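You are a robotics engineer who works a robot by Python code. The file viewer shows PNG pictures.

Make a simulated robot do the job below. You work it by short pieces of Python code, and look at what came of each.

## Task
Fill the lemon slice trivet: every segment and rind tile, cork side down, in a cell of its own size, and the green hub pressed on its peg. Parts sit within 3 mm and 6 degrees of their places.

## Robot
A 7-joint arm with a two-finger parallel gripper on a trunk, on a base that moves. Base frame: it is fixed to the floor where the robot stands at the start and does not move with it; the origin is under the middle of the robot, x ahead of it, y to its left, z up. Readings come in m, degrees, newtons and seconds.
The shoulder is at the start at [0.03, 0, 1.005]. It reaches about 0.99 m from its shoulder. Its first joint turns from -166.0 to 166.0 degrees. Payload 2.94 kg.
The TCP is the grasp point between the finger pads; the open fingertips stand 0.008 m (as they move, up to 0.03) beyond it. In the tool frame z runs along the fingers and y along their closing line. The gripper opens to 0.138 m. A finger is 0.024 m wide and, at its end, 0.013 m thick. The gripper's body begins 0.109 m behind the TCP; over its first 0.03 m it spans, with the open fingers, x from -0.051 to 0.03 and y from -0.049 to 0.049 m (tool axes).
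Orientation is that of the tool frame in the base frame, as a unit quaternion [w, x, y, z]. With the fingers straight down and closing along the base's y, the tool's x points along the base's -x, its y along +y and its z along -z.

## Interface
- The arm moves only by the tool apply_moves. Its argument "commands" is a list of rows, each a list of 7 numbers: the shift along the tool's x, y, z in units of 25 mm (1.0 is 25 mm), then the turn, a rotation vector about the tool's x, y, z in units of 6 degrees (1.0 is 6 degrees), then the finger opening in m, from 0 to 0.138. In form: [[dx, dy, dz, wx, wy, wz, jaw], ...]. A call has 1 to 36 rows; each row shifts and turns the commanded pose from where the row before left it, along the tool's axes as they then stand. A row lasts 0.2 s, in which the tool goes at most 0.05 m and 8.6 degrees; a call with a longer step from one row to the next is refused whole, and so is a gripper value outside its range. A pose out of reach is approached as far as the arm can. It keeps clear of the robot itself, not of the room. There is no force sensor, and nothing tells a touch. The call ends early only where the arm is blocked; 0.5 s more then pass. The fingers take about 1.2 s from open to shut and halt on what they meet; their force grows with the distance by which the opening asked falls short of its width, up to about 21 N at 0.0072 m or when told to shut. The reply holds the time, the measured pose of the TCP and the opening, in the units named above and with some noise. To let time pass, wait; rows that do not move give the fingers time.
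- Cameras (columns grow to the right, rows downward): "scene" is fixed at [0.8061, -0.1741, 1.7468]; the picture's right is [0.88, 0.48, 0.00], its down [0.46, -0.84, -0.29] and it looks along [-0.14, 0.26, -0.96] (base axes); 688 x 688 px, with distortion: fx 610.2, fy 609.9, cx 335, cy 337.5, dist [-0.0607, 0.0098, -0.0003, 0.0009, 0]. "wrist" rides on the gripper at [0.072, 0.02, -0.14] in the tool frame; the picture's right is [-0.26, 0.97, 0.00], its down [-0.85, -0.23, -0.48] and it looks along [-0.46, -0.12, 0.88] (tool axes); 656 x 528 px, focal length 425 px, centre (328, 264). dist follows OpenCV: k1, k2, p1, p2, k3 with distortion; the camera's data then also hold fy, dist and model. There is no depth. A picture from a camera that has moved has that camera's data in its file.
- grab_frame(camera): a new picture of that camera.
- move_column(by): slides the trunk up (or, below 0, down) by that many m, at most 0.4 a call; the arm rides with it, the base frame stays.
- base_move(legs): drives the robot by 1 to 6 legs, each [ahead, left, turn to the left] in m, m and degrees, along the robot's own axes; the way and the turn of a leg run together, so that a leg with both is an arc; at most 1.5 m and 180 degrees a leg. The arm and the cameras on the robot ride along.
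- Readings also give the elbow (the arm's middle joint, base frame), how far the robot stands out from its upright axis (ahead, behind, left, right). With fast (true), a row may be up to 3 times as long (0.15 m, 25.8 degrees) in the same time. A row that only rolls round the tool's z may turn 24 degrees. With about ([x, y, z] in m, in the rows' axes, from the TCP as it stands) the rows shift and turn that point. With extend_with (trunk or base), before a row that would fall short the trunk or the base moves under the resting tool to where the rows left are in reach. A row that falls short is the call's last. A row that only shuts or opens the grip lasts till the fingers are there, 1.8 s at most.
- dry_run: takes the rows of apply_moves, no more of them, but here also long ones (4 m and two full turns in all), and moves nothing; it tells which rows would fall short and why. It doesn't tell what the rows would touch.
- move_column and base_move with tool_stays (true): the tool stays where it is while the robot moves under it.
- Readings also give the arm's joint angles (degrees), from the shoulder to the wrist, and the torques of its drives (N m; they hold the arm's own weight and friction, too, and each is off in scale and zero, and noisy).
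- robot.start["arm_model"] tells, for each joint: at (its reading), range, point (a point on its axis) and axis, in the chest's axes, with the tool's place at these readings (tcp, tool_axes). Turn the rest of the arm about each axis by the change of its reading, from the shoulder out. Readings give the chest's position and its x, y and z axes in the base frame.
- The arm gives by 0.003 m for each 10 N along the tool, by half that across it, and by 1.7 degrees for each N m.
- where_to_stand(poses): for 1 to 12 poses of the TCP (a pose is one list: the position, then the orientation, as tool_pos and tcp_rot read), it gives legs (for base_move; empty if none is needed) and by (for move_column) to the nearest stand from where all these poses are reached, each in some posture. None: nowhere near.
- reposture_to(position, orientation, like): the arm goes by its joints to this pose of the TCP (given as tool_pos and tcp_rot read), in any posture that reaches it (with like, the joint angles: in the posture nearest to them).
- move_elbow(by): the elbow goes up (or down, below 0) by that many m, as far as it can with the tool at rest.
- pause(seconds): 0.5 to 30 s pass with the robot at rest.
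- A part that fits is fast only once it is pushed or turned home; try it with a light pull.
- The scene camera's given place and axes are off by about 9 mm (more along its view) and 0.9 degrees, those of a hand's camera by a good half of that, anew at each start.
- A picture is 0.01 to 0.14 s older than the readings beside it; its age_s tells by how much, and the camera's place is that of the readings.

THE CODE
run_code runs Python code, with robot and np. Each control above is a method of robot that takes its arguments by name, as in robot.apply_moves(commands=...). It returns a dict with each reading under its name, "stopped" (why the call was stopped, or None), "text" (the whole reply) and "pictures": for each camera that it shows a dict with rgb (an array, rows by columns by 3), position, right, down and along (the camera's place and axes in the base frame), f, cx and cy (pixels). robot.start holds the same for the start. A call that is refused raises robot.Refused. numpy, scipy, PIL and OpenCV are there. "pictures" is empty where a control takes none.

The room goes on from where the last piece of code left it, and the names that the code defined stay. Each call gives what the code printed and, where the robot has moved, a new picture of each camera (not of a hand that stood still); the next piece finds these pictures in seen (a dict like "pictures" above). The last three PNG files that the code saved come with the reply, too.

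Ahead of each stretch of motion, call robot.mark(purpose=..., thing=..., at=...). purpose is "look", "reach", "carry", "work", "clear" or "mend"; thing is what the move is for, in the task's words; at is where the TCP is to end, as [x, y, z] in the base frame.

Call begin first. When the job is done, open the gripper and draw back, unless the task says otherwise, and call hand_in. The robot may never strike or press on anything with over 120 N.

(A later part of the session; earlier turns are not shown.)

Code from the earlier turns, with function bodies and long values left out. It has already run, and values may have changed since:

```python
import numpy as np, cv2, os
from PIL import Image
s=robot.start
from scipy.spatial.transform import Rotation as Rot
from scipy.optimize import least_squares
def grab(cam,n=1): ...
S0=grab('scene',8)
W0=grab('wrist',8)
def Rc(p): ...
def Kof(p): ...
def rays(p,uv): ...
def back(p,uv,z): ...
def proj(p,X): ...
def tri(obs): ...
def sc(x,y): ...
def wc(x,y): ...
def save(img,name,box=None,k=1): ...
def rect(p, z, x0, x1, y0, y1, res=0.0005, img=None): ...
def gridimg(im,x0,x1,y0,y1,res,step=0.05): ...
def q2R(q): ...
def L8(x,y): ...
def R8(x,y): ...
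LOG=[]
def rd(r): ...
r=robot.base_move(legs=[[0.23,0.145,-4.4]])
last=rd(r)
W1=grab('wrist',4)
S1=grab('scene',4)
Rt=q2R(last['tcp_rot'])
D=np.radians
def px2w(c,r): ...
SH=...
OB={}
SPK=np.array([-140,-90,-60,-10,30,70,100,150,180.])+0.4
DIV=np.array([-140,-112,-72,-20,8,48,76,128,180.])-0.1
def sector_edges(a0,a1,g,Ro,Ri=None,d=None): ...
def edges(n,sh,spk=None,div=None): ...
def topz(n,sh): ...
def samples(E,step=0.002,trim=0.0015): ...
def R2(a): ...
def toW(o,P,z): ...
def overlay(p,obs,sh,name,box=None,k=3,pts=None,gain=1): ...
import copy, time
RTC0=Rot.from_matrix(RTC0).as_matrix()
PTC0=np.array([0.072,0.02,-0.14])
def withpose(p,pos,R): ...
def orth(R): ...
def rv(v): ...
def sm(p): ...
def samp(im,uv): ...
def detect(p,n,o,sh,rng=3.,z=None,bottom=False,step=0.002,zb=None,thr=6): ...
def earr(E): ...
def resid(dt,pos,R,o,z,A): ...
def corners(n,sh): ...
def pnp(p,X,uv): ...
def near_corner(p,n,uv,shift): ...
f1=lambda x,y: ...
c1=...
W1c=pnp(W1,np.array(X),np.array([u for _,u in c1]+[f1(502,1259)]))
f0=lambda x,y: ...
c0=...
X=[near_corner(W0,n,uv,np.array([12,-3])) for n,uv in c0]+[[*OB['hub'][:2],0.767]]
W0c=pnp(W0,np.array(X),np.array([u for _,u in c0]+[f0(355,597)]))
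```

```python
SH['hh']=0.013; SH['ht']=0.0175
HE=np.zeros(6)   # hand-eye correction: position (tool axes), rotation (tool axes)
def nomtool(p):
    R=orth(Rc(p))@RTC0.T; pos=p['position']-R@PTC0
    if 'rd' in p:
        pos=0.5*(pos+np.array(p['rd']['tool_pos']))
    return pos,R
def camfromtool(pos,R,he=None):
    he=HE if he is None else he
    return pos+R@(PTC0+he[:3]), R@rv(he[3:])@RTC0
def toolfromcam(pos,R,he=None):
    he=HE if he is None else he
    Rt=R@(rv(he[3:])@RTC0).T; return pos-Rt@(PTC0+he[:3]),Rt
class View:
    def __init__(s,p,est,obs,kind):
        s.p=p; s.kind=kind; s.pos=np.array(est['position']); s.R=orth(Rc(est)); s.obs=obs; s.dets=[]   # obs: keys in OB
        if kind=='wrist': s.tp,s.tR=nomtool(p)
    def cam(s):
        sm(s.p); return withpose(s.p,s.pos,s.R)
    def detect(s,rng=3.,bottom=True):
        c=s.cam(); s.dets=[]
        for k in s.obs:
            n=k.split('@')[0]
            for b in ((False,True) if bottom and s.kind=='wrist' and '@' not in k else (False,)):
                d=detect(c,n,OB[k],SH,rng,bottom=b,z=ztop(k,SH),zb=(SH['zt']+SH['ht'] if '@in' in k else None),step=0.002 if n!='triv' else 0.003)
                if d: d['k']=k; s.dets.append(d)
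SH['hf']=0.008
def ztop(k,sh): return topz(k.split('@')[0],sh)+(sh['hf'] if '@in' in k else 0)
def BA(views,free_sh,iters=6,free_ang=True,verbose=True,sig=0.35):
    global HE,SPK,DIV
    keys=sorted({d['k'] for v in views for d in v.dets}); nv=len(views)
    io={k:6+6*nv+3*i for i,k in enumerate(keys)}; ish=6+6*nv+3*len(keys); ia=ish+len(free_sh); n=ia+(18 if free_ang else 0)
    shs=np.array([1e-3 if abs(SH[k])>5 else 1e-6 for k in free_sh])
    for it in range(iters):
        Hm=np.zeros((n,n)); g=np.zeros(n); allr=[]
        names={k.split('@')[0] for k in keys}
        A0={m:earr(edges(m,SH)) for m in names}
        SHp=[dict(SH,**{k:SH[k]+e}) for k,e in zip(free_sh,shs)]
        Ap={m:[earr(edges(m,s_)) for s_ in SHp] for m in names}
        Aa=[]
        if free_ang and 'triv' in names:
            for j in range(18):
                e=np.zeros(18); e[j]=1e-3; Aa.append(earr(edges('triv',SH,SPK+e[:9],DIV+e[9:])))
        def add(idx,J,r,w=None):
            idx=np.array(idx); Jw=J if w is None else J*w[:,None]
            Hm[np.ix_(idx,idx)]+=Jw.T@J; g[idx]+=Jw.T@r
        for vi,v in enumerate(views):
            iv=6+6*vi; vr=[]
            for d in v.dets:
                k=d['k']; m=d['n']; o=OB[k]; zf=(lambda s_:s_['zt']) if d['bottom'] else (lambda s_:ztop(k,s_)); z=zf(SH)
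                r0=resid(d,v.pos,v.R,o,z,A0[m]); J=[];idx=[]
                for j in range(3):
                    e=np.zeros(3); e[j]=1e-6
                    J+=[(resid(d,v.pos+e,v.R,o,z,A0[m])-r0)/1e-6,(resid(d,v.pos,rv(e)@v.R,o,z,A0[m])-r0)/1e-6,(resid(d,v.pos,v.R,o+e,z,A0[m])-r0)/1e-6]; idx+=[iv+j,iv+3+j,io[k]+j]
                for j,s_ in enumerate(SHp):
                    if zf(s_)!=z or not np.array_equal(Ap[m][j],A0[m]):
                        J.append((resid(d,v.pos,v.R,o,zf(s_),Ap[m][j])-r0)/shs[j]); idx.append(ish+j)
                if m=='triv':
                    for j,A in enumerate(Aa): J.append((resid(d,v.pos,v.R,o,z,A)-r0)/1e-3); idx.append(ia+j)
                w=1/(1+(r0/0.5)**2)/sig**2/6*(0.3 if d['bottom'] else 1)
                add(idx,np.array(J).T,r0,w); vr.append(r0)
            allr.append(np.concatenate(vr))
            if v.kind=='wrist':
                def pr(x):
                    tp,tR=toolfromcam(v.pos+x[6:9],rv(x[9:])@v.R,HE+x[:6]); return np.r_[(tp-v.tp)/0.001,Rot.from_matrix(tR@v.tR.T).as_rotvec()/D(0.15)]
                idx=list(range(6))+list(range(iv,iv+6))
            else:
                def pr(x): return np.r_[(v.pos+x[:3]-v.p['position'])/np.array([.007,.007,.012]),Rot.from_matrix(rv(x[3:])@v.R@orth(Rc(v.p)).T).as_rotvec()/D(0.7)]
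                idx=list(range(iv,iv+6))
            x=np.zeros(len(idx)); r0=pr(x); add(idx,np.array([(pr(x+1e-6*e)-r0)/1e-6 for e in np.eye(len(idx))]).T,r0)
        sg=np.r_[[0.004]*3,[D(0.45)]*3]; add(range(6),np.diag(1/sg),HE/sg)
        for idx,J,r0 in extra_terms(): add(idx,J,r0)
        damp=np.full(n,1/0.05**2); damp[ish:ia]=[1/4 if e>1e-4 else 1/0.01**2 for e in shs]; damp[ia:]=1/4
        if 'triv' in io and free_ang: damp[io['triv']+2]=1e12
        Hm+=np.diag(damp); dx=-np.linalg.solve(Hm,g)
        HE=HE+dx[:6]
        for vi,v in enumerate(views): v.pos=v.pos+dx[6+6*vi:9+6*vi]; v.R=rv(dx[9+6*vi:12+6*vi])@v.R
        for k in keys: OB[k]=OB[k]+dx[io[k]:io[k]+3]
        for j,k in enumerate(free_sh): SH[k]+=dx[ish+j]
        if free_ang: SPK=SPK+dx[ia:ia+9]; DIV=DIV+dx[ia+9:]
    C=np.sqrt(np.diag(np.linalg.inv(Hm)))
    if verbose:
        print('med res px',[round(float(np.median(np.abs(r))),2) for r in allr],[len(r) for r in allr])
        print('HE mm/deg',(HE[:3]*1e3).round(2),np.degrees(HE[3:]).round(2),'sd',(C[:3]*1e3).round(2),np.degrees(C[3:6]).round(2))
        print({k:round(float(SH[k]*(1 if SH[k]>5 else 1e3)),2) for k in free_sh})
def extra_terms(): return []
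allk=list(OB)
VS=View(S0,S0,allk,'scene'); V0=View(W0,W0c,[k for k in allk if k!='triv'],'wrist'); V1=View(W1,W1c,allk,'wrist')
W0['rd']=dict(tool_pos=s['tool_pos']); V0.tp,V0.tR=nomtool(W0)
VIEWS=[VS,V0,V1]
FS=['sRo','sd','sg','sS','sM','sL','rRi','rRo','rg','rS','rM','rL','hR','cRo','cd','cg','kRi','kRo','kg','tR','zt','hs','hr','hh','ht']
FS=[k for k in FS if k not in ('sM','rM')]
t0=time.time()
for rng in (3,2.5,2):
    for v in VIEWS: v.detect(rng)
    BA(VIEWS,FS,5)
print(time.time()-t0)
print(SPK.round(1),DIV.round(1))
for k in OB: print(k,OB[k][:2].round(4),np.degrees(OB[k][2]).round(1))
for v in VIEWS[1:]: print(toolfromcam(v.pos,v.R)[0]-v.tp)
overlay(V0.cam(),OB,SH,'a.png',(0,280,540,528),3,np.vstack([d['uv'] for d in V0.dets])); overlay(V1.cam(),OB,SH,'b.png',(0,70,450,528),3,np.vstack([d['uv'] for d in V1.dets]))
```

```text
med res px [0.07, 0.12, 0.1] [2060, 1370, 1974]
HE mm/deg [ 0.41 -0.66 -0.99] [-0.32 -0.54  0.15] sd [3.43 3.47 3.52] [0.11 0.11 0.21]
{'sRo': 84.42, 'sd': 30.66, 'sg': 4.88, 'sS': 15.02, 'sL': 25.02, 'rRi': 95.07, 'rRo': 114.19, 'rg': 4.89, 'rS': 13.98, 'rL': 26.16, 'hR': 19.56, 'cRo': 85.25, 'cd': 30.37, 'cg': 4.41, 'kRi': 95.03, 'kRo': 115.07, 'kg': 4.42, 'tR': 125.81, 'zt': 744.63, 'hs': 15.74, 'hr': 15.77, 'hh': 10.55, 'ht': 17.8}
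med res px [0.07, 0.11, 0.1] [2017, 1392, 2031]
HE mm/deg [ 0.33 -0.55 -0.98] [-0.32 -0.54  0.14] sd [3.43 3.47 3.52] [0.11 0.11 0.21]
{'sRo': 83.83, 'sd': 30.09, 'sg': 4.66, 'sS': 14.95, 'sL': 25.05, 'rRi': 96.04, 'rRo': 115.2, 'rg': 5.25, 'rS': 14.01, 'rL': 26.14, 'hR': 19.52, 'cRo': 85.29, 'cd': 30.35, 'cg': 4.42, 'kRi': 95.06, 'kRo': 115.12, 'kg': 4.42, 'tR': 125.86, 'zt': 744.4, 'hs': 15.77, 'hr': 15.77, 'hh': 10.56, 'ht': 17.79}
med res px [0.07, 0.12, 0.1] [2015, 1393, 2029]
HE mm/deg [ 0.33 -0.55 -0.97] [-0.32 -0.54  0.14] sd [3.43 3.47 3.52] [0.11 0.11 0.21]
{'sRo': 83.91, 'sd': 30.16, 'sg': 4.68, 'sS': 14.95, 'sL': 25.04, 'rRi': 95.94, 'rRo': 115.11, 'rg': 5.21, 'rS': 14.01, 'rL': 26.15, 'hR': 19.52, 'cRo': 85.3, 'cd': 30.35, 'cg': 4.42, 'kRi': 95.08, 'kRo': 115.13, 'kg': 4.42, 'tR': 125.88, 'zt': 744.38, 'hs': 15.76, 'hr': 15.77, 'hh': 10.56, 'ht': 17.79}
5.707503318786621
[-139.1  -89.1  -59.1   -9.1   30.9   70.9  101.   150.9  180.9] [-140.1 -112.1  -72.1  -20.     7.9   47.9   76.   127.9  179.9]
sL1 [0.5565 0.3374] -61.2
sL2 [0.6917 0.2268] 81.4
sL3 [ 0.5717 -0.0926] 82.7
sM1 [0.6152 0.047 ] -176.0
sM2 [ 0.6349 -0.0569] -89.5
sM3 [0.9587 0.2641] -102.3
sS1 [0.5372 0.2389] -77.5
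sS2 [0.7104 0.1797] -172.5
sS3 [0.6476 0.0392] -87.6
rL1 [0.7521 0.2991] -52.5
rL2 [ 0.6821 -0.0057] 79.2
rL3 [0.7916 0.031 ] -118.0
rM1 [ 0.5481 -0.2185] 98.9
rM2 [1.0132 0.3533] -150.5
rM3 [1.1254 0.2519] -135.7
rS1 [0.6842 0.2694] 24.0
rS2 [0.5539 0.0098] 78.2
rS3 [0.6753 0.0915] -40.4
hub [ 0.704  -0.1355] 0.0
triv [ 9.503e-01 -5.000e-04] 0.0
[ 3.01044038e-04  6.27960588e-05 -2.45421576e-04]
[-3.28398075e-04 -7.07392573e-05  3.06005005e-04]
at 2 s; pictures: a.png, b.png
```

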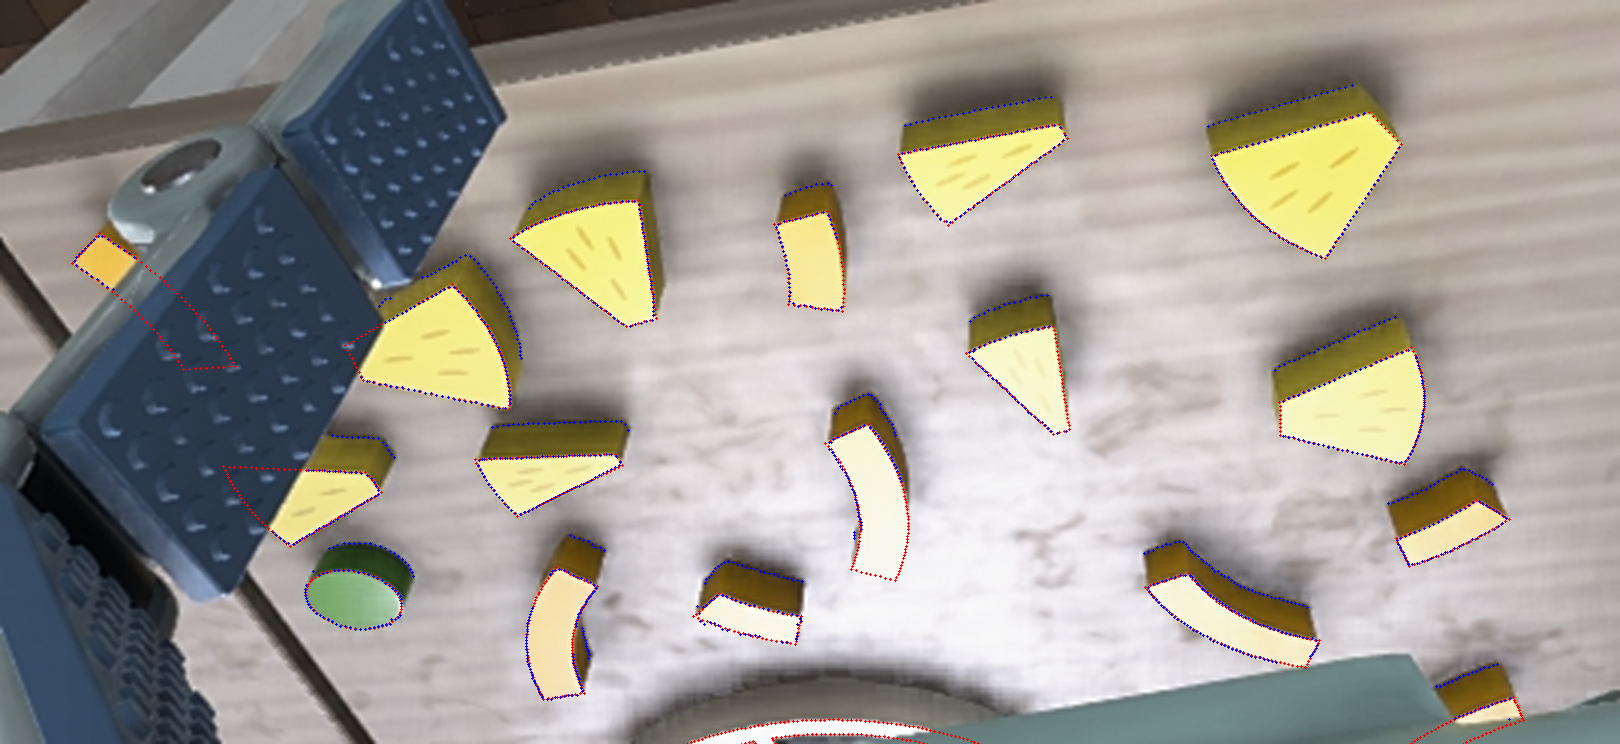

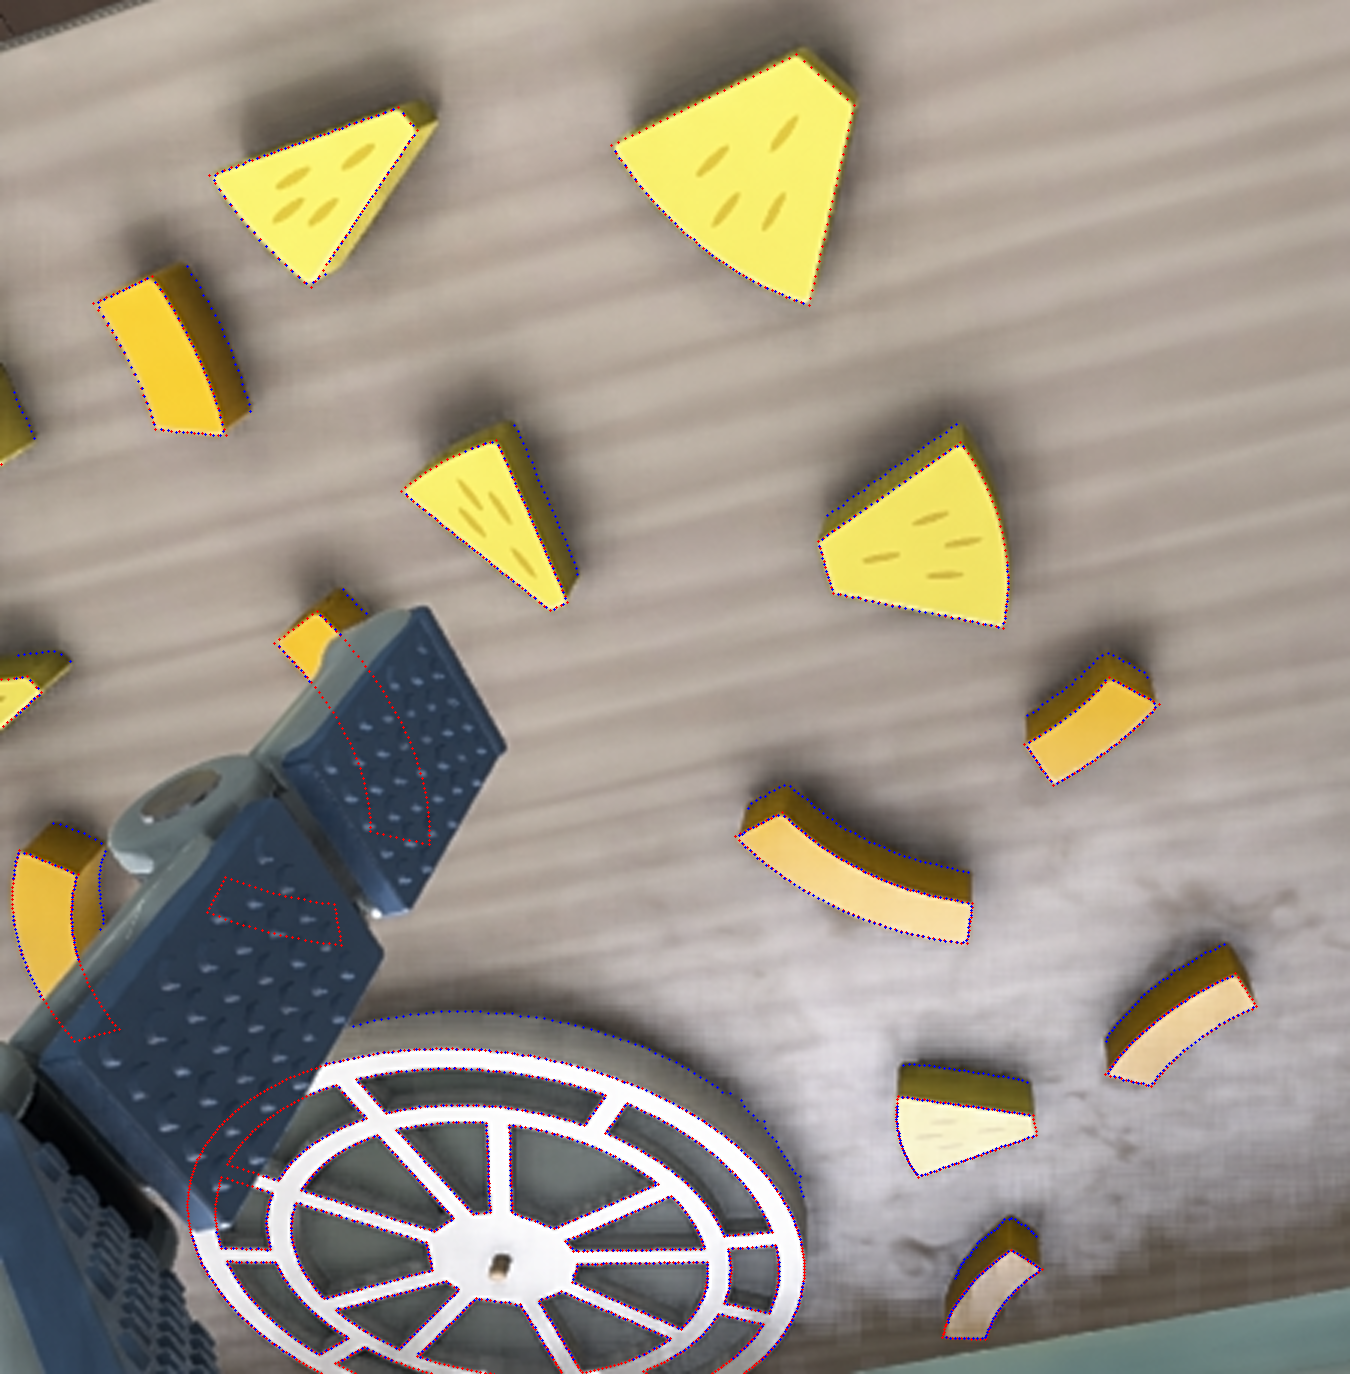

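```python
W1=dict(W1); W1b=grab('wrist',12)
save(W1b['img']*1.5,'a.png',(90,400,280,528),7)
c=V1.cam()
for hf in (0.006,0.008,0.010,0.012):
    print(hf,proj(c,[[OB['triv'][0],OB['triv'][1],SH['zt']+hf]]))
im=np.clip(W1b['img']*1.8,0,255).astype(np.uint8)[400:528,90:280]; im=cv2.resize(im,None,fx=7,fy=7,interpolation=cv2.INTER_CUBIC)
P,N,I=samples(edges('triv',SH),0.006,0)
for hf,col in ((0.004,(255,0,0)),(0.008,(255,255,0)),(0.012,(0,255,255))):
    X=toW(OB['triv'],P[I>0],SH['zt']+hf); Nw=N[I>0]; vis=np.sum((X[:,:2]-c['position'][:2])*Nw,1)>0.3
    for u,v in proj(c,X[vis]): cv2.circle(im,(int((u-90+.5)*7),int((v-400+.5)*7)),1,col,-1)
Image.fromarray(im).save('b.png')
print(back(VS.cam(),[(147,421),(462,2),(490,657)],SH['zt']))
for z in (0.80,0.83,0.865): print(back(VS.cam(),[(215,133),(223,160),(117,246),(128,275),(17,188)],z).round(3))
save(S1['img'],'c.png',(0,0,344,440),3)
```

```text
0.006 [[170.12648197 480.55027532]]
0.008 [[169.63033993 482.00378433]]
0.01 [[169.13098408 483.46670862]]
0.012 [[168.62838307 484.93913998]]
[[ 0.47633411 -0.17415478  0.74438198]
 [ 0.55377112  0.87918245  0.74438198]
 [ 1.12097897 -0.22542192  0.74438198]]
[[0.309 0.318 0.8  ]
 [0.352 0.277 0.8  ]
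 [0.284 0.048 0.8  ]
 [0.331 0.013 0.8  ]
 [0.062 0.054 0.8  ]]
[[0.325 0.303 0.83 ]
 [0.366 0.263 0.83 ]
 [0.301 0.041 0.83 ]
 [0.346 0.007 0.83 ]
 [0.086 0.047 0.83 ]]
[[0.343 0.284 0.865]
 [0.383 0.246 0.865]
 [0.32  0.033 0.865]
 [0.364 0.    0.865]
 [0.114 0.039 0.865]]
at 2 s; pictures: a.png, b.png, c.png
```

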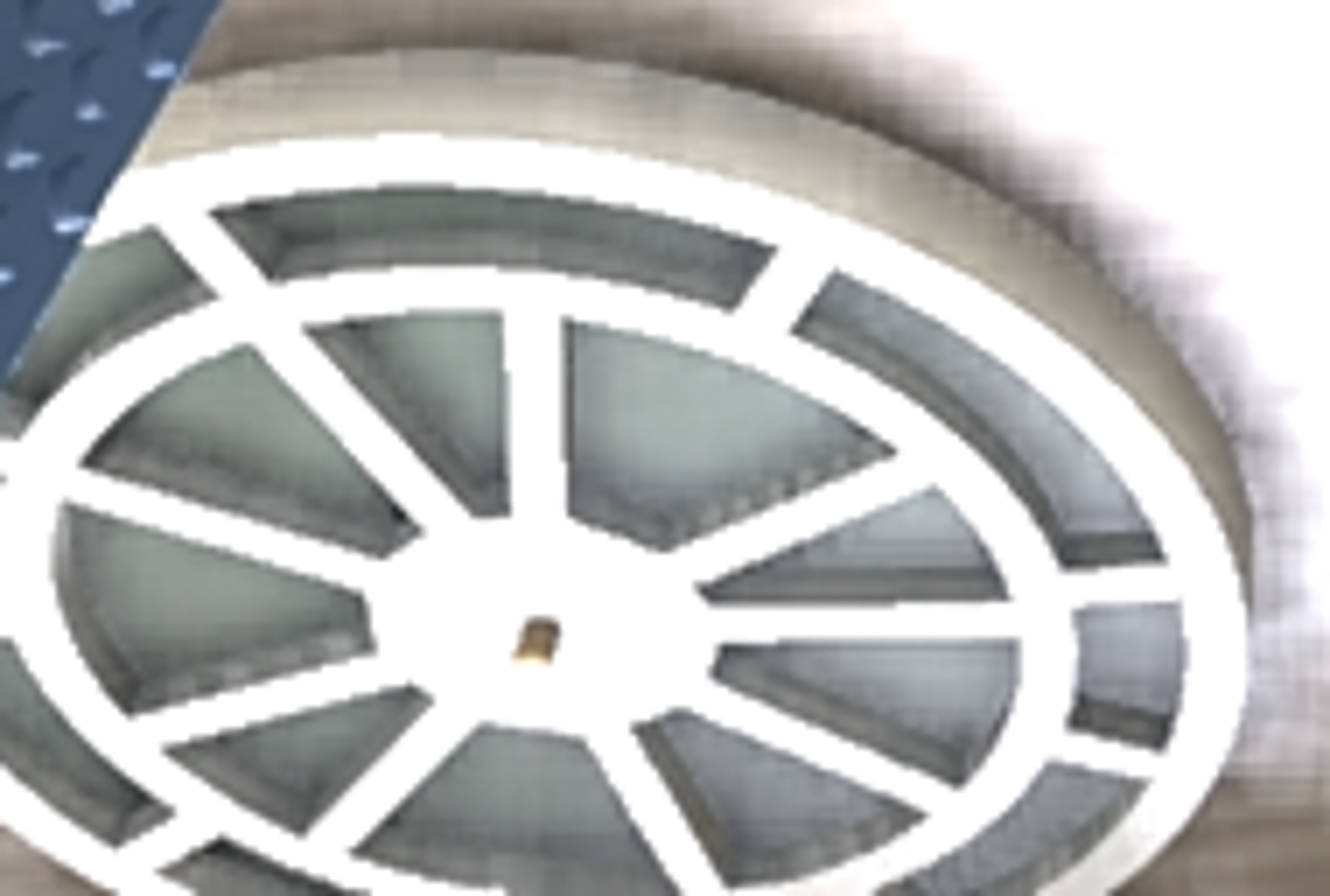

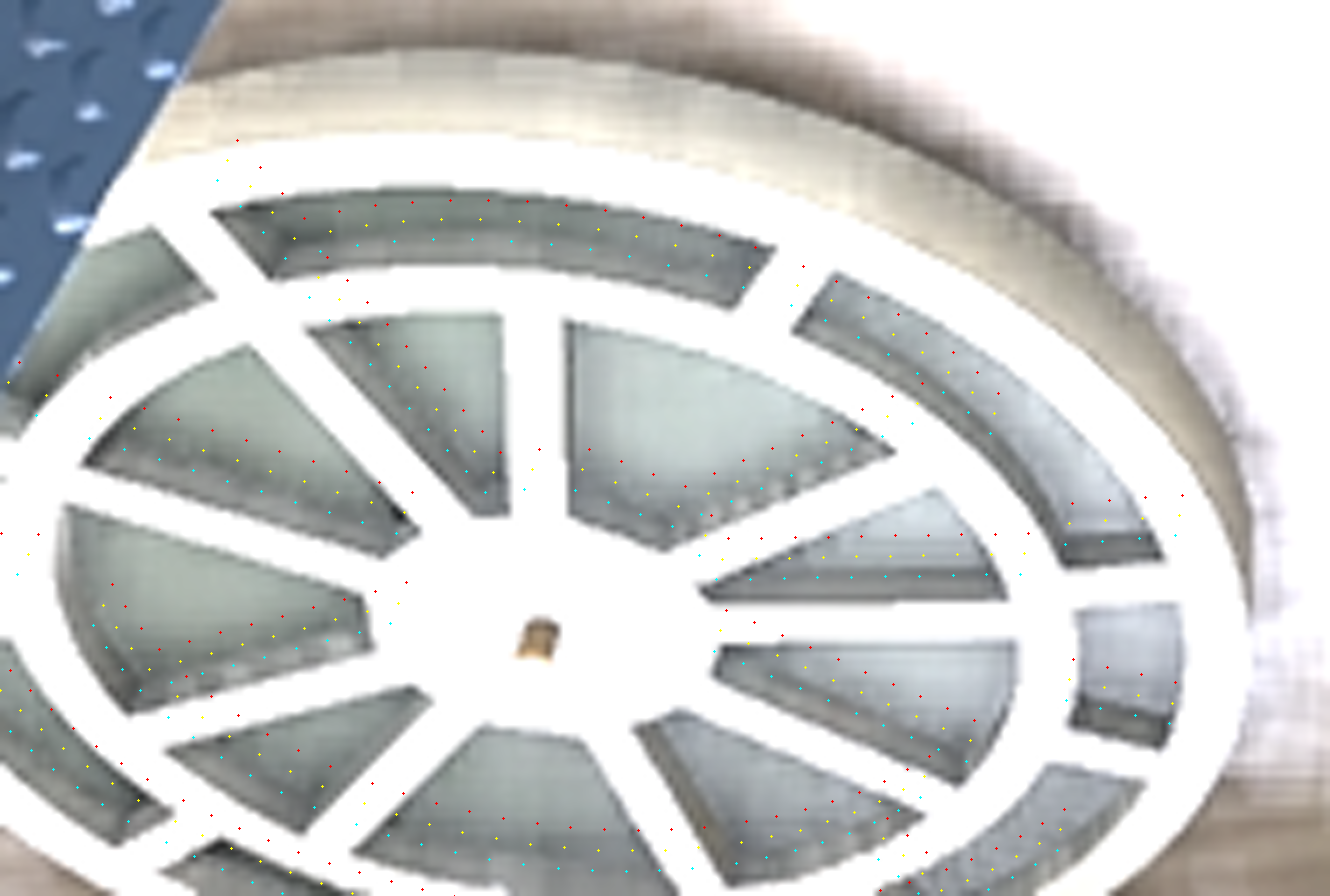

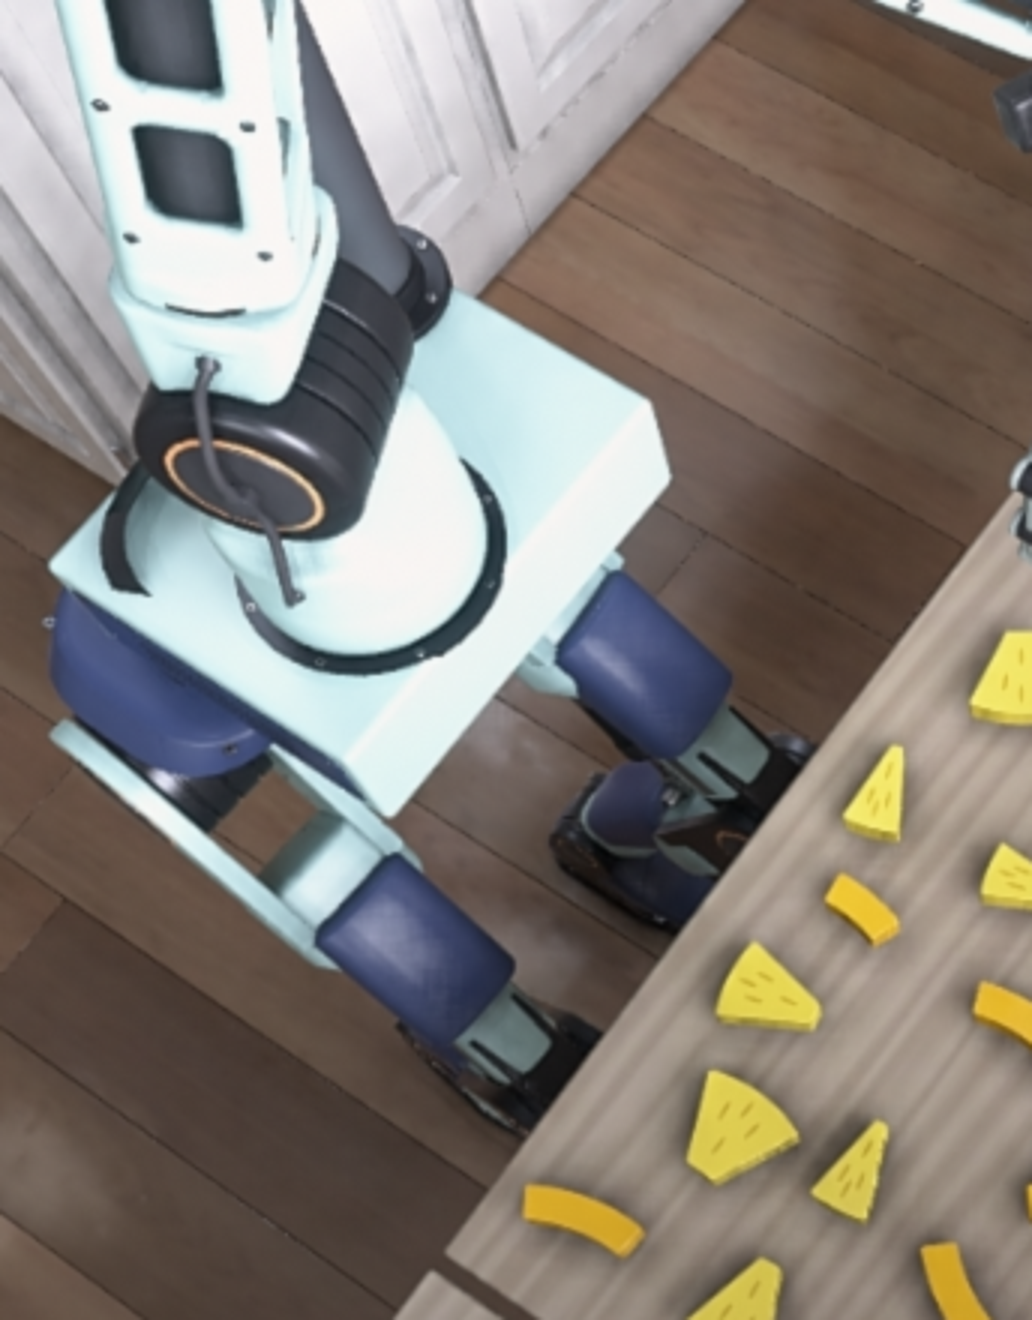

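```python
def Rpsi(psi):
    y=np.array([np.cos(psi),np.sin(psi),0]); z=np.array([0,0,-1.]); return np.stack([np.cross(y,z),y,z],1)
def psiof(R): return np.arctan2(R[1,1],R[0,1])
def wrap(a): return (a+np.pi)%(2*np.pi)-np.pi
CMD=dict(p=V1.tp.copy(),psi=D(90-4.65),jaw=0.138)
HIST=[]
def rows_of(path):
    p,psi=CMD['p'].copy(),CMD['psi']; rows=[]
    for q,a,j in path:
        d=Rpsi(psi).T@(np.array(q)-p); rows.append([*(d/0.025),0,0,-np.degrees(a-psi)/6,j]); p,psi=np.array(q),a
    return [[float(x) for x in r] for r in rows]
def run(path,dry=False):
    global last
    rows=rows_of(path)
    if dry: return robot.dry_run(commands=rows)['text']
    r=robot.apply_moves(commands=rows); last=rd(r); LOG.append(last)
    CMD.update(p=np.array(path[-1][0],float),psi=path[-1][1],jaw=path[-1][2])
    R=q2R(last['tcp_rot']); e=np.array(last['tool_pos'])-CMD['p']; er=np.degrees(Rot.from_matrix(R@Rpsi(CMD['psi']).T).as_rotvec())
    HIST.append((CMD['p'].copy(),CMD['psi'],e,er))
    print('t',last['t'],'rows',len(rows),'err mm',(e*1e3).round(1),'deg',er.round(2),'open',last['opening'],'q',last['joint angles'],'stopped',r['stopped'])
    if r['stopped']: print(r['text']); raise RuntimeError('stopped')
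    return r
def ease(t,a=0.3):
    t=np.clip(t,0,1); v=1/(1-a)
    return np.where(t<a,v*t*t/(2*a),np.where(t>1-a,1-v*(1-t)**2/(2*a),v*(t-a/2)))
def ss(t): t=np.clip(t,0,1); return t*t*(3-2*t)
def travel(p1,psi1,jaw,zc=None,up=0,jaw_from=0):
    # flowing path: 'up' rows of mostly vertical lift, an arc at height zc, and a descent to p1
    p0,psi0,j0=CMD['p'],CMD['psi'],CMD['jaw']; p1=np.array(p1,float)
    for N in range(3,37):
        k=np.arange(1,N+1); s_=ease((k-up)/(N-up)) if N>up+1 else None
        if s_ is None: continue
        xy=p0[:2]+s_[:,None]*(p1-p0)[:2]; ps=psi0+s_*(psi1-psi0)
        if zc is None: z=p0[2]+s_*(p1[2]-p0[2])
        else: z=p0[2]+(zc-p0[2])*ss(k/(up+2.))+(p1[2]-zc)*ss((k-(N-4))/4.)
        Pp=np.c_[xy,z]
        if np.linalg.norm(np.diff(np.vstack([p0,Pp]),axis=0),axis=1).max()<0.047 and np.abs(np.diff(np.r_[psi0,ps])).max()<D(8.5) and (zc is None or N>=up+5): break
    else: raise RuntimeError('too long')
    return [(Pp[i],ps[i],jaw if i>=jaw_from else j0) for i in range(N)]
def grip_r(n): return 0 if n=='hub' else ((SH['sRo']+SH['sd'])/2 if n[0]=='s' else (SH['rRo']+np.sqrt(SH['rRi']**2-0.011**2))/2)
def grip_xy(n,o): return o[:2]+grip_r(n)*np.array([np.cos(o[2]),np.sin(o[2])])
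g=grip_xy('sS1',OB['sS1']); tgt=[*g,0.825]
path=travel(tgt,OB['sS1'][2]+np.pi,0.068); print(len(path),run(path,True))
robot.mark(purpose='reach',thing='small segment tile',at=[*g,0.78])
run(path)
def shot(n=4):
    p=grab('wrist',n); p['rd']=last; p['cmd']=dict(CMD); return p
W2=shot()
```

```text
7 every row is in reach
t 3.9 rows 7 err mm [-0.1  2.4 -1.2] deg [0.34 0.04 0.15] open 0.0681 q [-11.4, 4.1, 3.3, 140.2, -0.1, 35.6, -2.8] stopped None
at 4 s; pictures: scene, wrist
```

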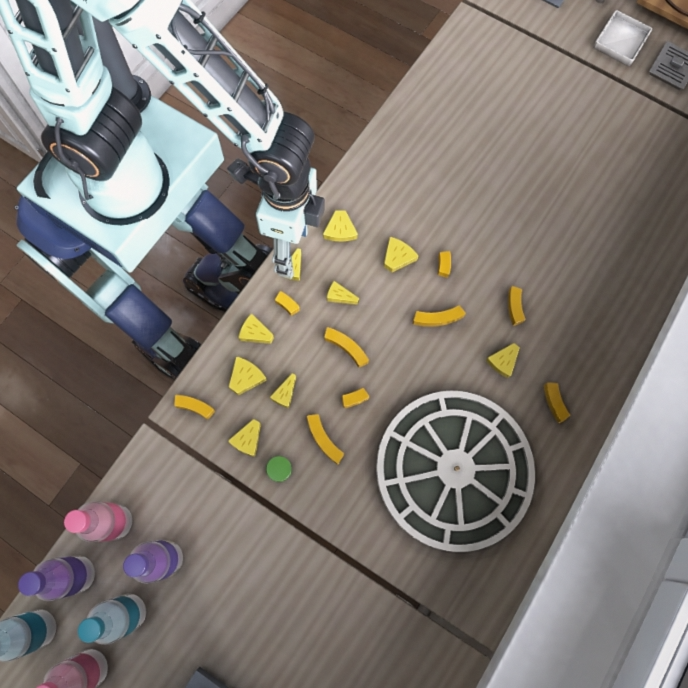

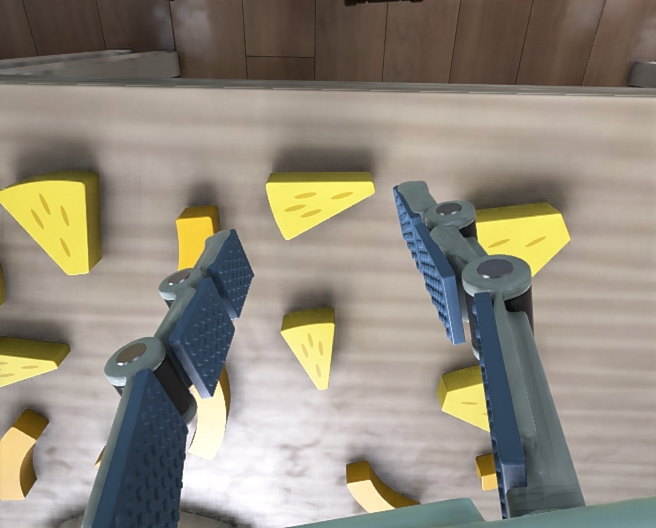

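```python
def fitcam(p,keys,pos,R,rngs=(8,5,3,2),verbose=True,p_sig=0.002,r_sig=D(0.4)):
    pos0,R0=pos.copy(),R.copy(); tp0,tR0=toolfromcam(pos0,R0); sm(p)
    A={k:earr(edges(k.split('@')[0],SH)) for k in keys}
    for rng in rngs:
        c=withpose(p,pos,R); dets=[]
        for k in keys:
            d=detect(c,k.split('@')[0],OB[k],SH,rng,z=ztop(k,SH),zb=(SH['zt']+SH['ht'] if '@in' in k else None))
            if d: d['k']=k; dets.append(d)
        def f(x):
            P_,R_=pos+x[:3]*1e-3,rv(x[3:]*1e-3)@R; tp,tR=toolfromcam(P_,R_)
            r=np.concatenate([resid(d,P_,R_,OB[d['k']],ztop(d['k'],SH),A[d['k']]) for d in dets]); c_=max(0.4,rng/4)
            r=np.sign(r)*c_*np.sqrt(np.log1p((r/c_)**2))
            return np.r_[r,(tp-tp0)/p_sig,Rot.from_matrix(tR@tR0.T).as_rotvec()/r_sig]
        so=least_squares(f,np.zeros(6)); x=so.x; pos,R=pos+x[:3]*1e-3,rv(x[3:]*1e-3)@R
    r=np.concatenate([resid(d,pos,R,OB[d['k']],ztop(d['k'],SH),A[d['k']]) for d in dets])
    if verbose: print('fitcam n',len(r),'med',np.median(np.abs(r)).round(2),'inl',(np.abs(r)<0.7).mean().round(2))
    return pos,R,dets
pos,R=camfromtool(*nomtool(W2))
pos,R,dets=fitcam(W2,allk,pos,R)
V2=View(W2,withpose(W2,pos,R),[k for k in allk if k!='triv'],'wrist'); VIEWS.append(V2)
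for rng in (2,):
    for v in VIEWS: v.detect(rng)
    BA(VIEWS,FS,5)
for v in VIEWS[1:]: print(toolfromcam(v.pos,v.R)[0]-v.tp)
print(W2['position'],V2.tp,CMD)
overlay(V2.cam(),OB,SH,'a.png',None,2,np.vstack([d['uv'] for d in V2.dets]))
im=W2['img']
a=cv2.resize(im[170:300,380:470],None,fx=8,fy=8,interpolation=cv2.INTER_CUBIC)
b=cv2.resize(im[210:340,175:265],None,fx=8,fy=8,interpolation=cv2.INTER_CUBIC)
save(np.hstack([b,a])*1.5,'b.png')
```

```text
fitcam n 530 med 0.17 inl 0.98
med res px [0.07, 0.11, 0.11, 0.16] [2015, 1396, 2029, 801]
HE mm/deg [ 0.55  0.62 -0.95] [-0.28 -0.47  0.22] sd [2.9  2.85 3.51] [0.09 0.09 0.2 ]
{'sRo': 84.2, 'sd': 30.47, 'sg': 4.83, 'sS': 14.95, 'sL': 25.05, 'rRi': 95.62, 'rRo': 114.8, 'rg': 5.07, 'rS': 13.98, 'rL': 26.16, 'hR': 19.54, 'cRo': 85.36, 'cd': 30.37, 'cg': 4.42, 'kRi': 95.15, 'kRo': 115.22, 'kg': 4.43, 'tR': 125.97, 'zt': 743.74, 'hs': 15.92, 'hr': 15.92, 'hh': 10.7, 'ht': 17.89}
[ 0.00048397 -0.00011169 -0.00036543]
[-1.71091715e-04  6.67149958e-05  2.52433013e-04]
[-3.55601501e-04  2.28044839e-05  1.72912564e-04]
[0.4745 0.187  0.9653] [0.54939196 0.18480952 0.82460912] {'p': array([0.54952261, 0.1832636 , 0.825     ]), 'psi': np.float64(1.7885656014346552), 'jaw': 0.068}
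at 4 s; pictures: a.png, b.png
```

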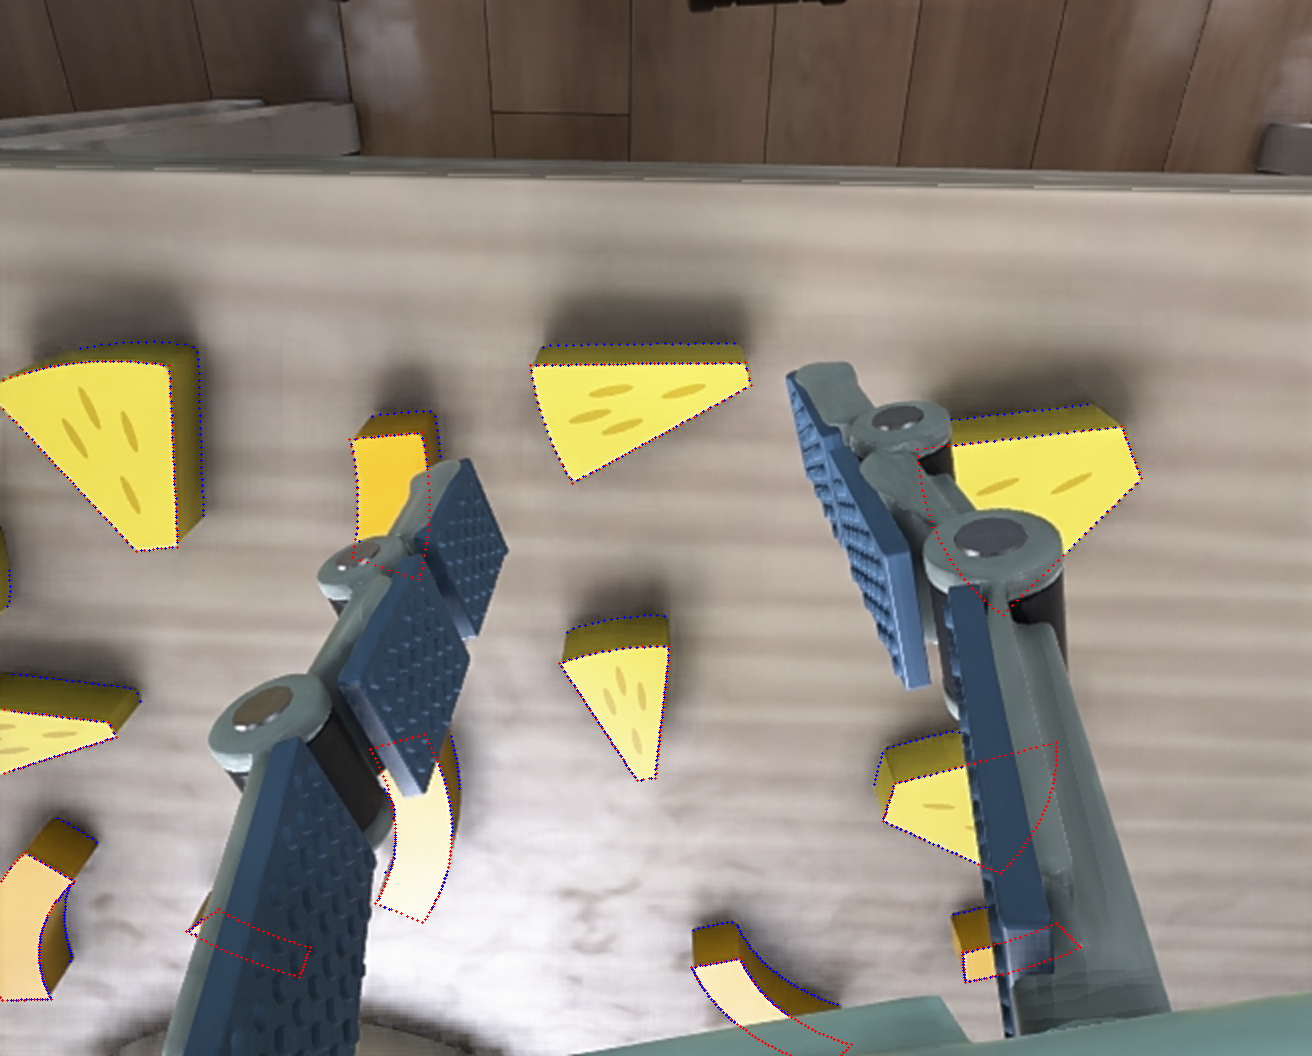

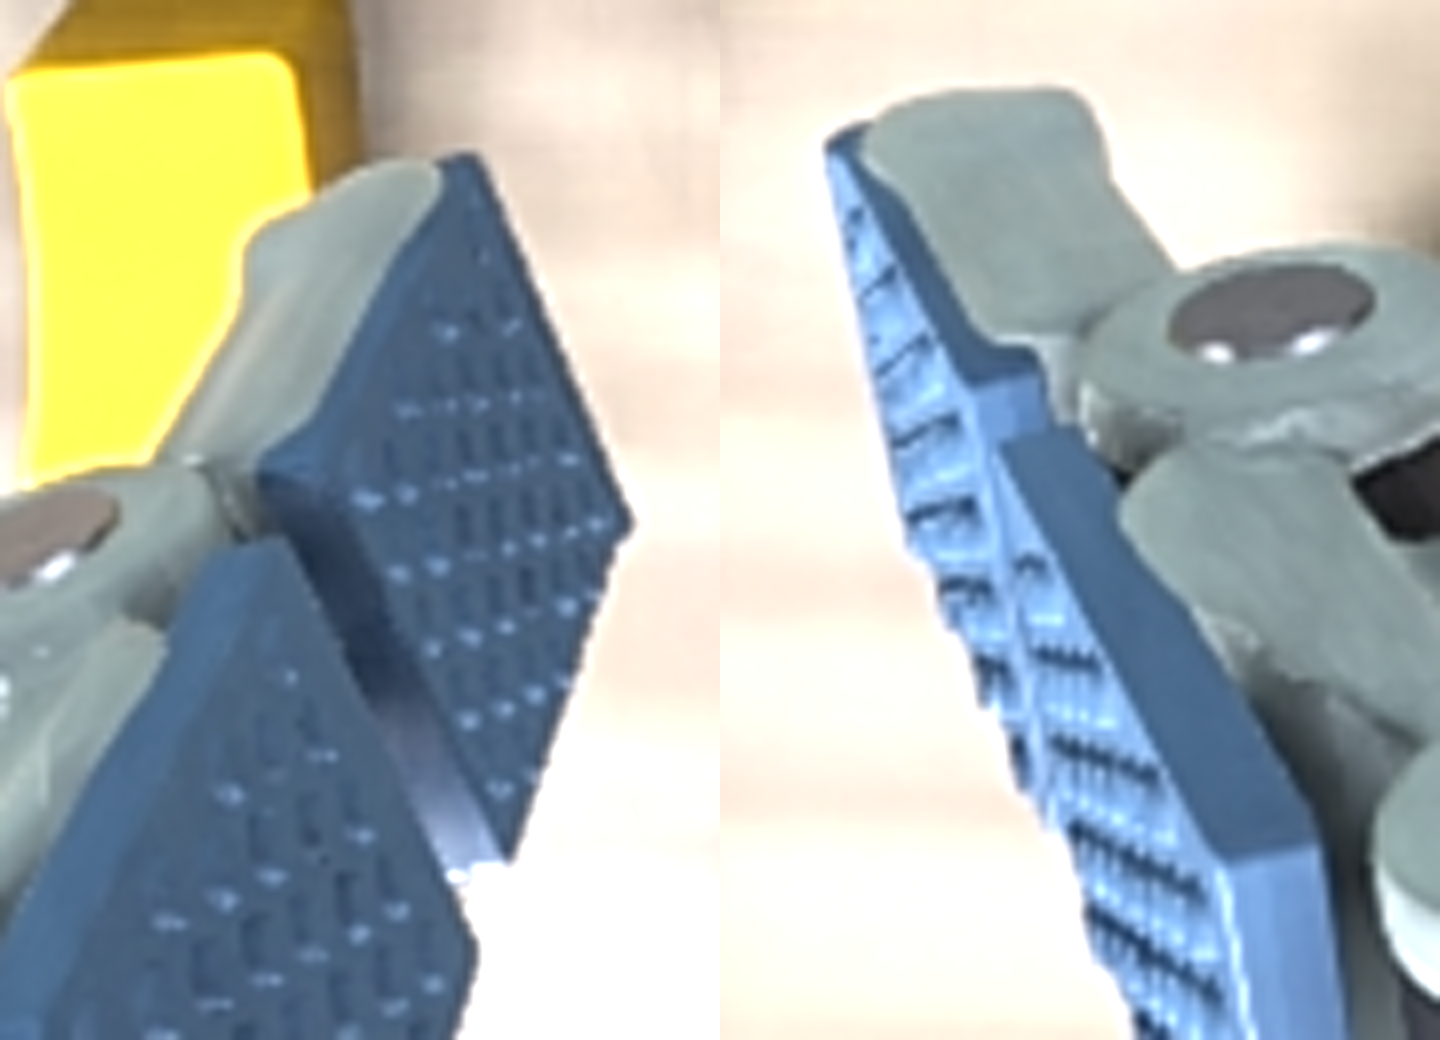

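```python
def La(x,y): return (175+(x+.5)/8-.5,210+(y+.5)/8-.5)
def Ra(x,y): return (380+(x-720+.5)/8-.5,170+(y+.5)/8-.5)
# (opening idx, side y, side x, 0 tip/1 root, uv)
FP=[(0,-1,1,0,L8(462,100)),(0,-1,-1,0,L8(672,476)),(0,-1,1,1,L8(150,508)),(0,-1,-1,1,L8(418,905)),
    (0,1,1,0,R8(820,134)),(0,1,-1,0,R8(858,590)),(0,1,1,1,R8(1188,402)),(0,1,-1,1,R8(1203,920)),
    (1,-1,1,0,La(476,153)),(1,-1,-1,0,La(635,525)),(1,-1,1,1,La(322,478)),(1,-1,-1,1,La(510,860)),
    (1,1,1,0,Ra(824,143)),(1,1,-1,0,Ra(905,545)),(1,1,1,1,Ra(968,388))]
OPS=[0.1378,0.0681]
def toolcam(he):
    pos,R=camfromtool(np.zeros(3),np.eye(3),he); return withpose(dict(f=424.9,cx=328.,cy=264.),pos,R)
def fres(x,pr=False):
    he=x[:6]; w,Lp,e,e2=x[6:10]; zt_=x[10:]
    X=np.array([[sx*w/2,sy*(OPS[i]/2+(e2 if k else e)),zt_[i]-k*Lp] for i,sy,sx,k,_ in FP])
    r=(proj(toolcam(he),X)-np.array([u for *_,u in FP]))
    if pr: print(r.round(2))
    return np.r_[r.ravel()/0.4,(he[3:]-HE[3:])/D(np.array([.1,.1,.2])),(zt_[0]-0.008)/0.0005,he[:3]/0.005,e/0.001,e2/0.001]
so=least_squares(fres,np.r_[HE,0.023,0.035,0,0,0.008,0.025]); x=so.x; fres(x,True)
sd=np.sqrt(np.diag(np.linalg.inv(so.jac.T@so.jac)))
print((x[:3]*1e3).round(2),np.degrees(x[3:6]).round(2),(x[6:]*1e3).round(2)); print((sd*1e3).round(2))
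```

```text
[[ 0.6   0.68]
 [ 0.17 -0.64]
 [-0.71 -0.36]
 [-0.72  0.57]
 [ 0.19 -0.17]
 [ 0.26 -0.7 ]
 [-0.68 -0.34]
 [-0.36  0.61]
 [ 0.93  1.21]
 [-0.1  -0.36]
 [ 0.14 -1.59]
 [ 0.    0.73]
 [ 0.21  0.77]
 [ 0.49 -0.09]
 [ 0.17 -0.15]]
[1.46 2.17 2.34] [-0.41 -0.69  0.27] [23.01 32.01  0.11  1.63  7.98 27.93]
[0.26 0.28 0.65 1.39 1.6  1.   0.1  0.2  0.15 0.16 0.5  0.54]
at 4 s; pictures: none, as the robot has not moved
```

```python
hef=x[:6].copy(); tc=toolcam(hef); TIPC=(np.array([0,0,0.0279])-tc['position'])@Rc(tc)
def extra_terms():
    def f(he):
        c=toolcam(he); return np.r_[((np.array([0,0,0.0279])-c['position'])@Rc(c)-TIPC)/0.0003,(he[5]-hef[5])/D(0.15)]
    r0=f(HE); return [(list(range(6)),np.array([(f(HE+1e-6*e)-r0)/1e-6 for e in np.eye(6)]).T,r0)]
BA(VIEWS,FS,6)
def tipz(w): return 0.030-(0.0725-np.sqrt(0.0725**2-(w/2-0.0167)**2))
tp,tR=toolfromcam(V2.pos,V2.R); print(tp,np.degrees(psiof(tR)),tR[:,2], [round(tipz(w),4) for w in (0.138,0.068,0.052,0.016)])
n='sS1'; g=grip_xy(n,OB[n]); print(g,np.degrees(OB[n][2])+180)
def descend(p1,psi1,jaw,N=2):
    p0,a0=CMD['p'],CMD['psi']; p1=np.array(p1,float); out=[]
    for k in range(1,N+1):
        sx=min(1,k/max(1,N-1)); sz=[0.55,1][k-1] if N==2 else float(ss(k/N)*0.5+0.5*k/N)
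        out.append((np.r_[p0[:2]+sx*(p1-p0)[:2],p0[2]+sz*(p1[2]-p0[2])],a0+sx*(psi1-a0),jaw))
    return out
zg=topz(n,SH)-0.006+tipz(0.052)
p1=CMD['p']+np.r_[g,zg]-tp; psi1=CMD['psi']+wrap(OB[n][2]+np.pi-psiof(tR)); print(p1-CMD['p'],np.degrees(psi1-CMD['psi']))
path=descend(p1,psi1,0.068,3); path.append((p1,psi1,0.048))
run(path); W3=shot()
```

```text
med res px [0.07, 0.11, 0.11, 0.16] [2015, 1396, 2029, 801]
HE mm/deg [0.83 2.5  2.09] [-0.28 -0.47  0.26] sd [0.4  0.42 0.32] [0.09 0.09 0.12]
{'sRo': 84.26, 'sd': 30.49, 'sg': 4.84, 'sS': 14.95, 'sL': 25.05, 'rRi': 95.68, 'rRo': 114.87, 'rg': 5.07, 'rS': 13.98, 'rL': 26.16, 'hR': 19.55, 'cRo': 85.42, 'cd': 30.39, 'cg': 4.43, 'kRi': 95.21, 'kRo': 115.29, 'kg': 4.43, 'tR': 126.05, 'zt': 740.5, 'hs': 15.94, 'hr': 15.93, 'hh': 10.71, 'ht': 17.9}
[0.54932098 0.18482361 0.82473293] 102.46360972710966 [ 6.97576602e-06  1.55865128e-03 -9.99998785e-01] [np.float64(0.0077), np.float64(0.0279), np.float64(0.0294), np.float64(0.0295)]
[0.54915676 0.18591608] 102.45742124281348
[-0.00016422  0.00109247 -0.04489724] -0.006188484296181173
t 6.0 rows 4 err mm [0.5 1.3 0.1] deg [0.22 0.14 0.04] open 0.0539 q [-11.8, 11.7, 3.2, 141.8, -1.1, 26.5, -1.3] stopped None
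at 6 s; pictures: scene, wrist
```

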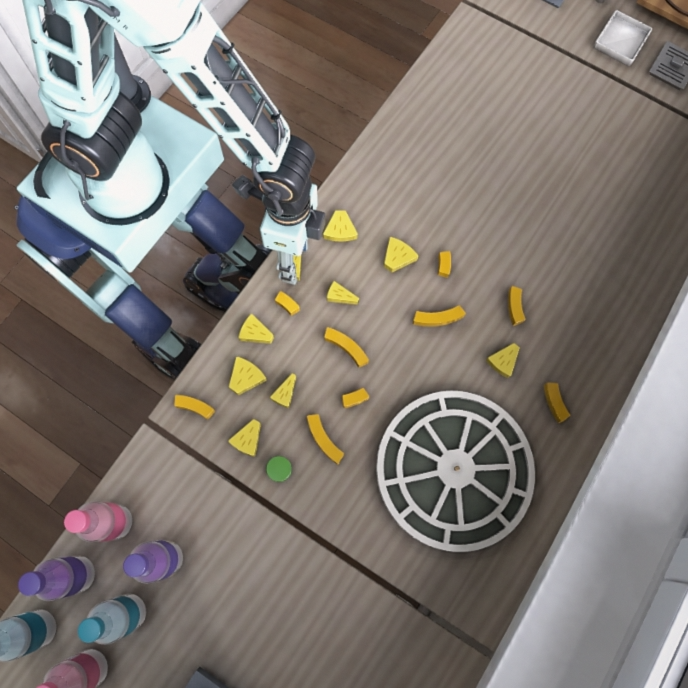

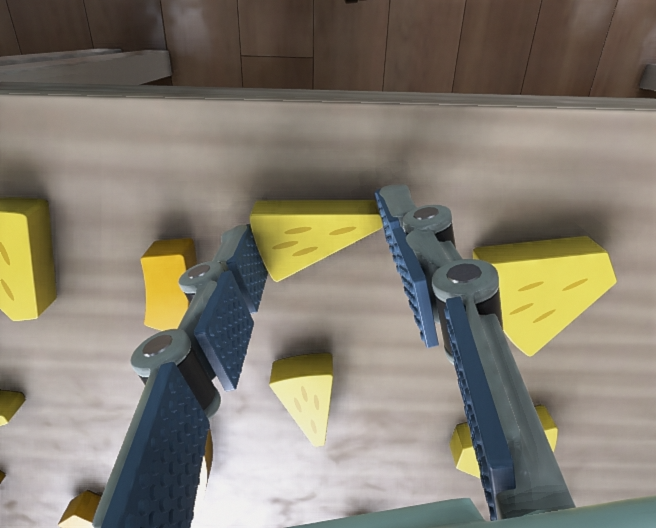

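```python
others=[k for k in allk if k not in('sS1','triv')]
pos,R=camfromtool(*nomtool(W3)); pos,R,dets=fitcam(W3,others,pos,R)
tp,tR=toolfromcam(pos,R); print(tp,nomtool(W3)[0],CMD['p'],np.degrees(psiof(tR)),tR[:,2])
def fitobj(c,n,o,z,rngs=(6,3,2),freez=False,hb=None,verbose=True,zsig=0.002):
    A=earr(edges(n,SH)); pos,R=c['position'],Rc(c); o=np.array(o[:3],float); z0=z
    hb=topz(n,SH)-SH['zt'] if hb is None else hb
    for rng in rngs:
        ds=[d for d in (detect(c,n,o,SH,rng,z=z,zb=z-hb,step=0.001),) if d]
        def f(x):
            r=np.concatenate([resid(d,pos,R,o+x[:3]*1e-3,z+(x[3]*1e-3 if freez else 0),A) for d in ds]); c_=max(0.4,rng/4)
            return np.r_[np.sign(r)*c_*np.sqrt(np.log1p((r/c_)**2)),x[:3]*1e-3,(z+x[3]*1e-3-z0)/zsig]
        so=least_squares(f,np.zeros(4)); o=o+so.x[:3]*1e-3; z+=so.x[3]*1e-3*freez
    r=resid(ds[0],pos,R,o,z,A)
    if verbose: print('fitobj',n,len(r),'med',np.median(np.abs(r)).round(2),'inl',(np.abs(r)<0.7).mean().round(2),'edges',np.bincount(ds[0]['I']))
    return o,z,ds[0]
c=withpose(W3,pos,R)
o,z,d=fitobj(c,'sS1',OB['sS1'],topz('sS1',SH),freez=True); print(o,OB['sS1'],z-topz('sS1',SH))
im=overlay(c,{'sS1':np.r_[o,z]},SH,None,(210,165,430,325),6,d['uv'],1.3)
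w=last['opening']
X=np.array([[sx*0.0115,sy*w/2,tipz(w)-dz] for sx in(1,-1) for sy in(1,-1) for dz in (0,0.006)])
for u,v in proj(toolcam(HE),X): cv2.circle(im,(int((u-210+.5)*6),int((v-165+.5)*6)),4,(0,255,0),1)
Image.fromarray(im).save('a.png')
print('tile in tool',tR.T@(np.r_[grip_xy('sS1',o),z]-tp))
```

```text
fitcam n 255 med 0.17 inl 0.97
[0.54977625 0.18614986 0.78050654] [0.55016769 0.18536065 0.78037663] [0.54935839 0.18435607 0.78010276] 102.79504725316416 [ 0.00132157  0.00344294 -0.9999932 ]
fitobj sS1 110 med 0.11 inl 0.96 edges [ 8 51 51]
[ 0.53735866  0.24186481 -1.35748446] [ 0.53678017  0.24194028 -1.35337331] -0.0007763613584749196
tile in tool [ 0.0003953  -0.00036677  0.0248465 ]
at 6 s; pictures: a.png
```

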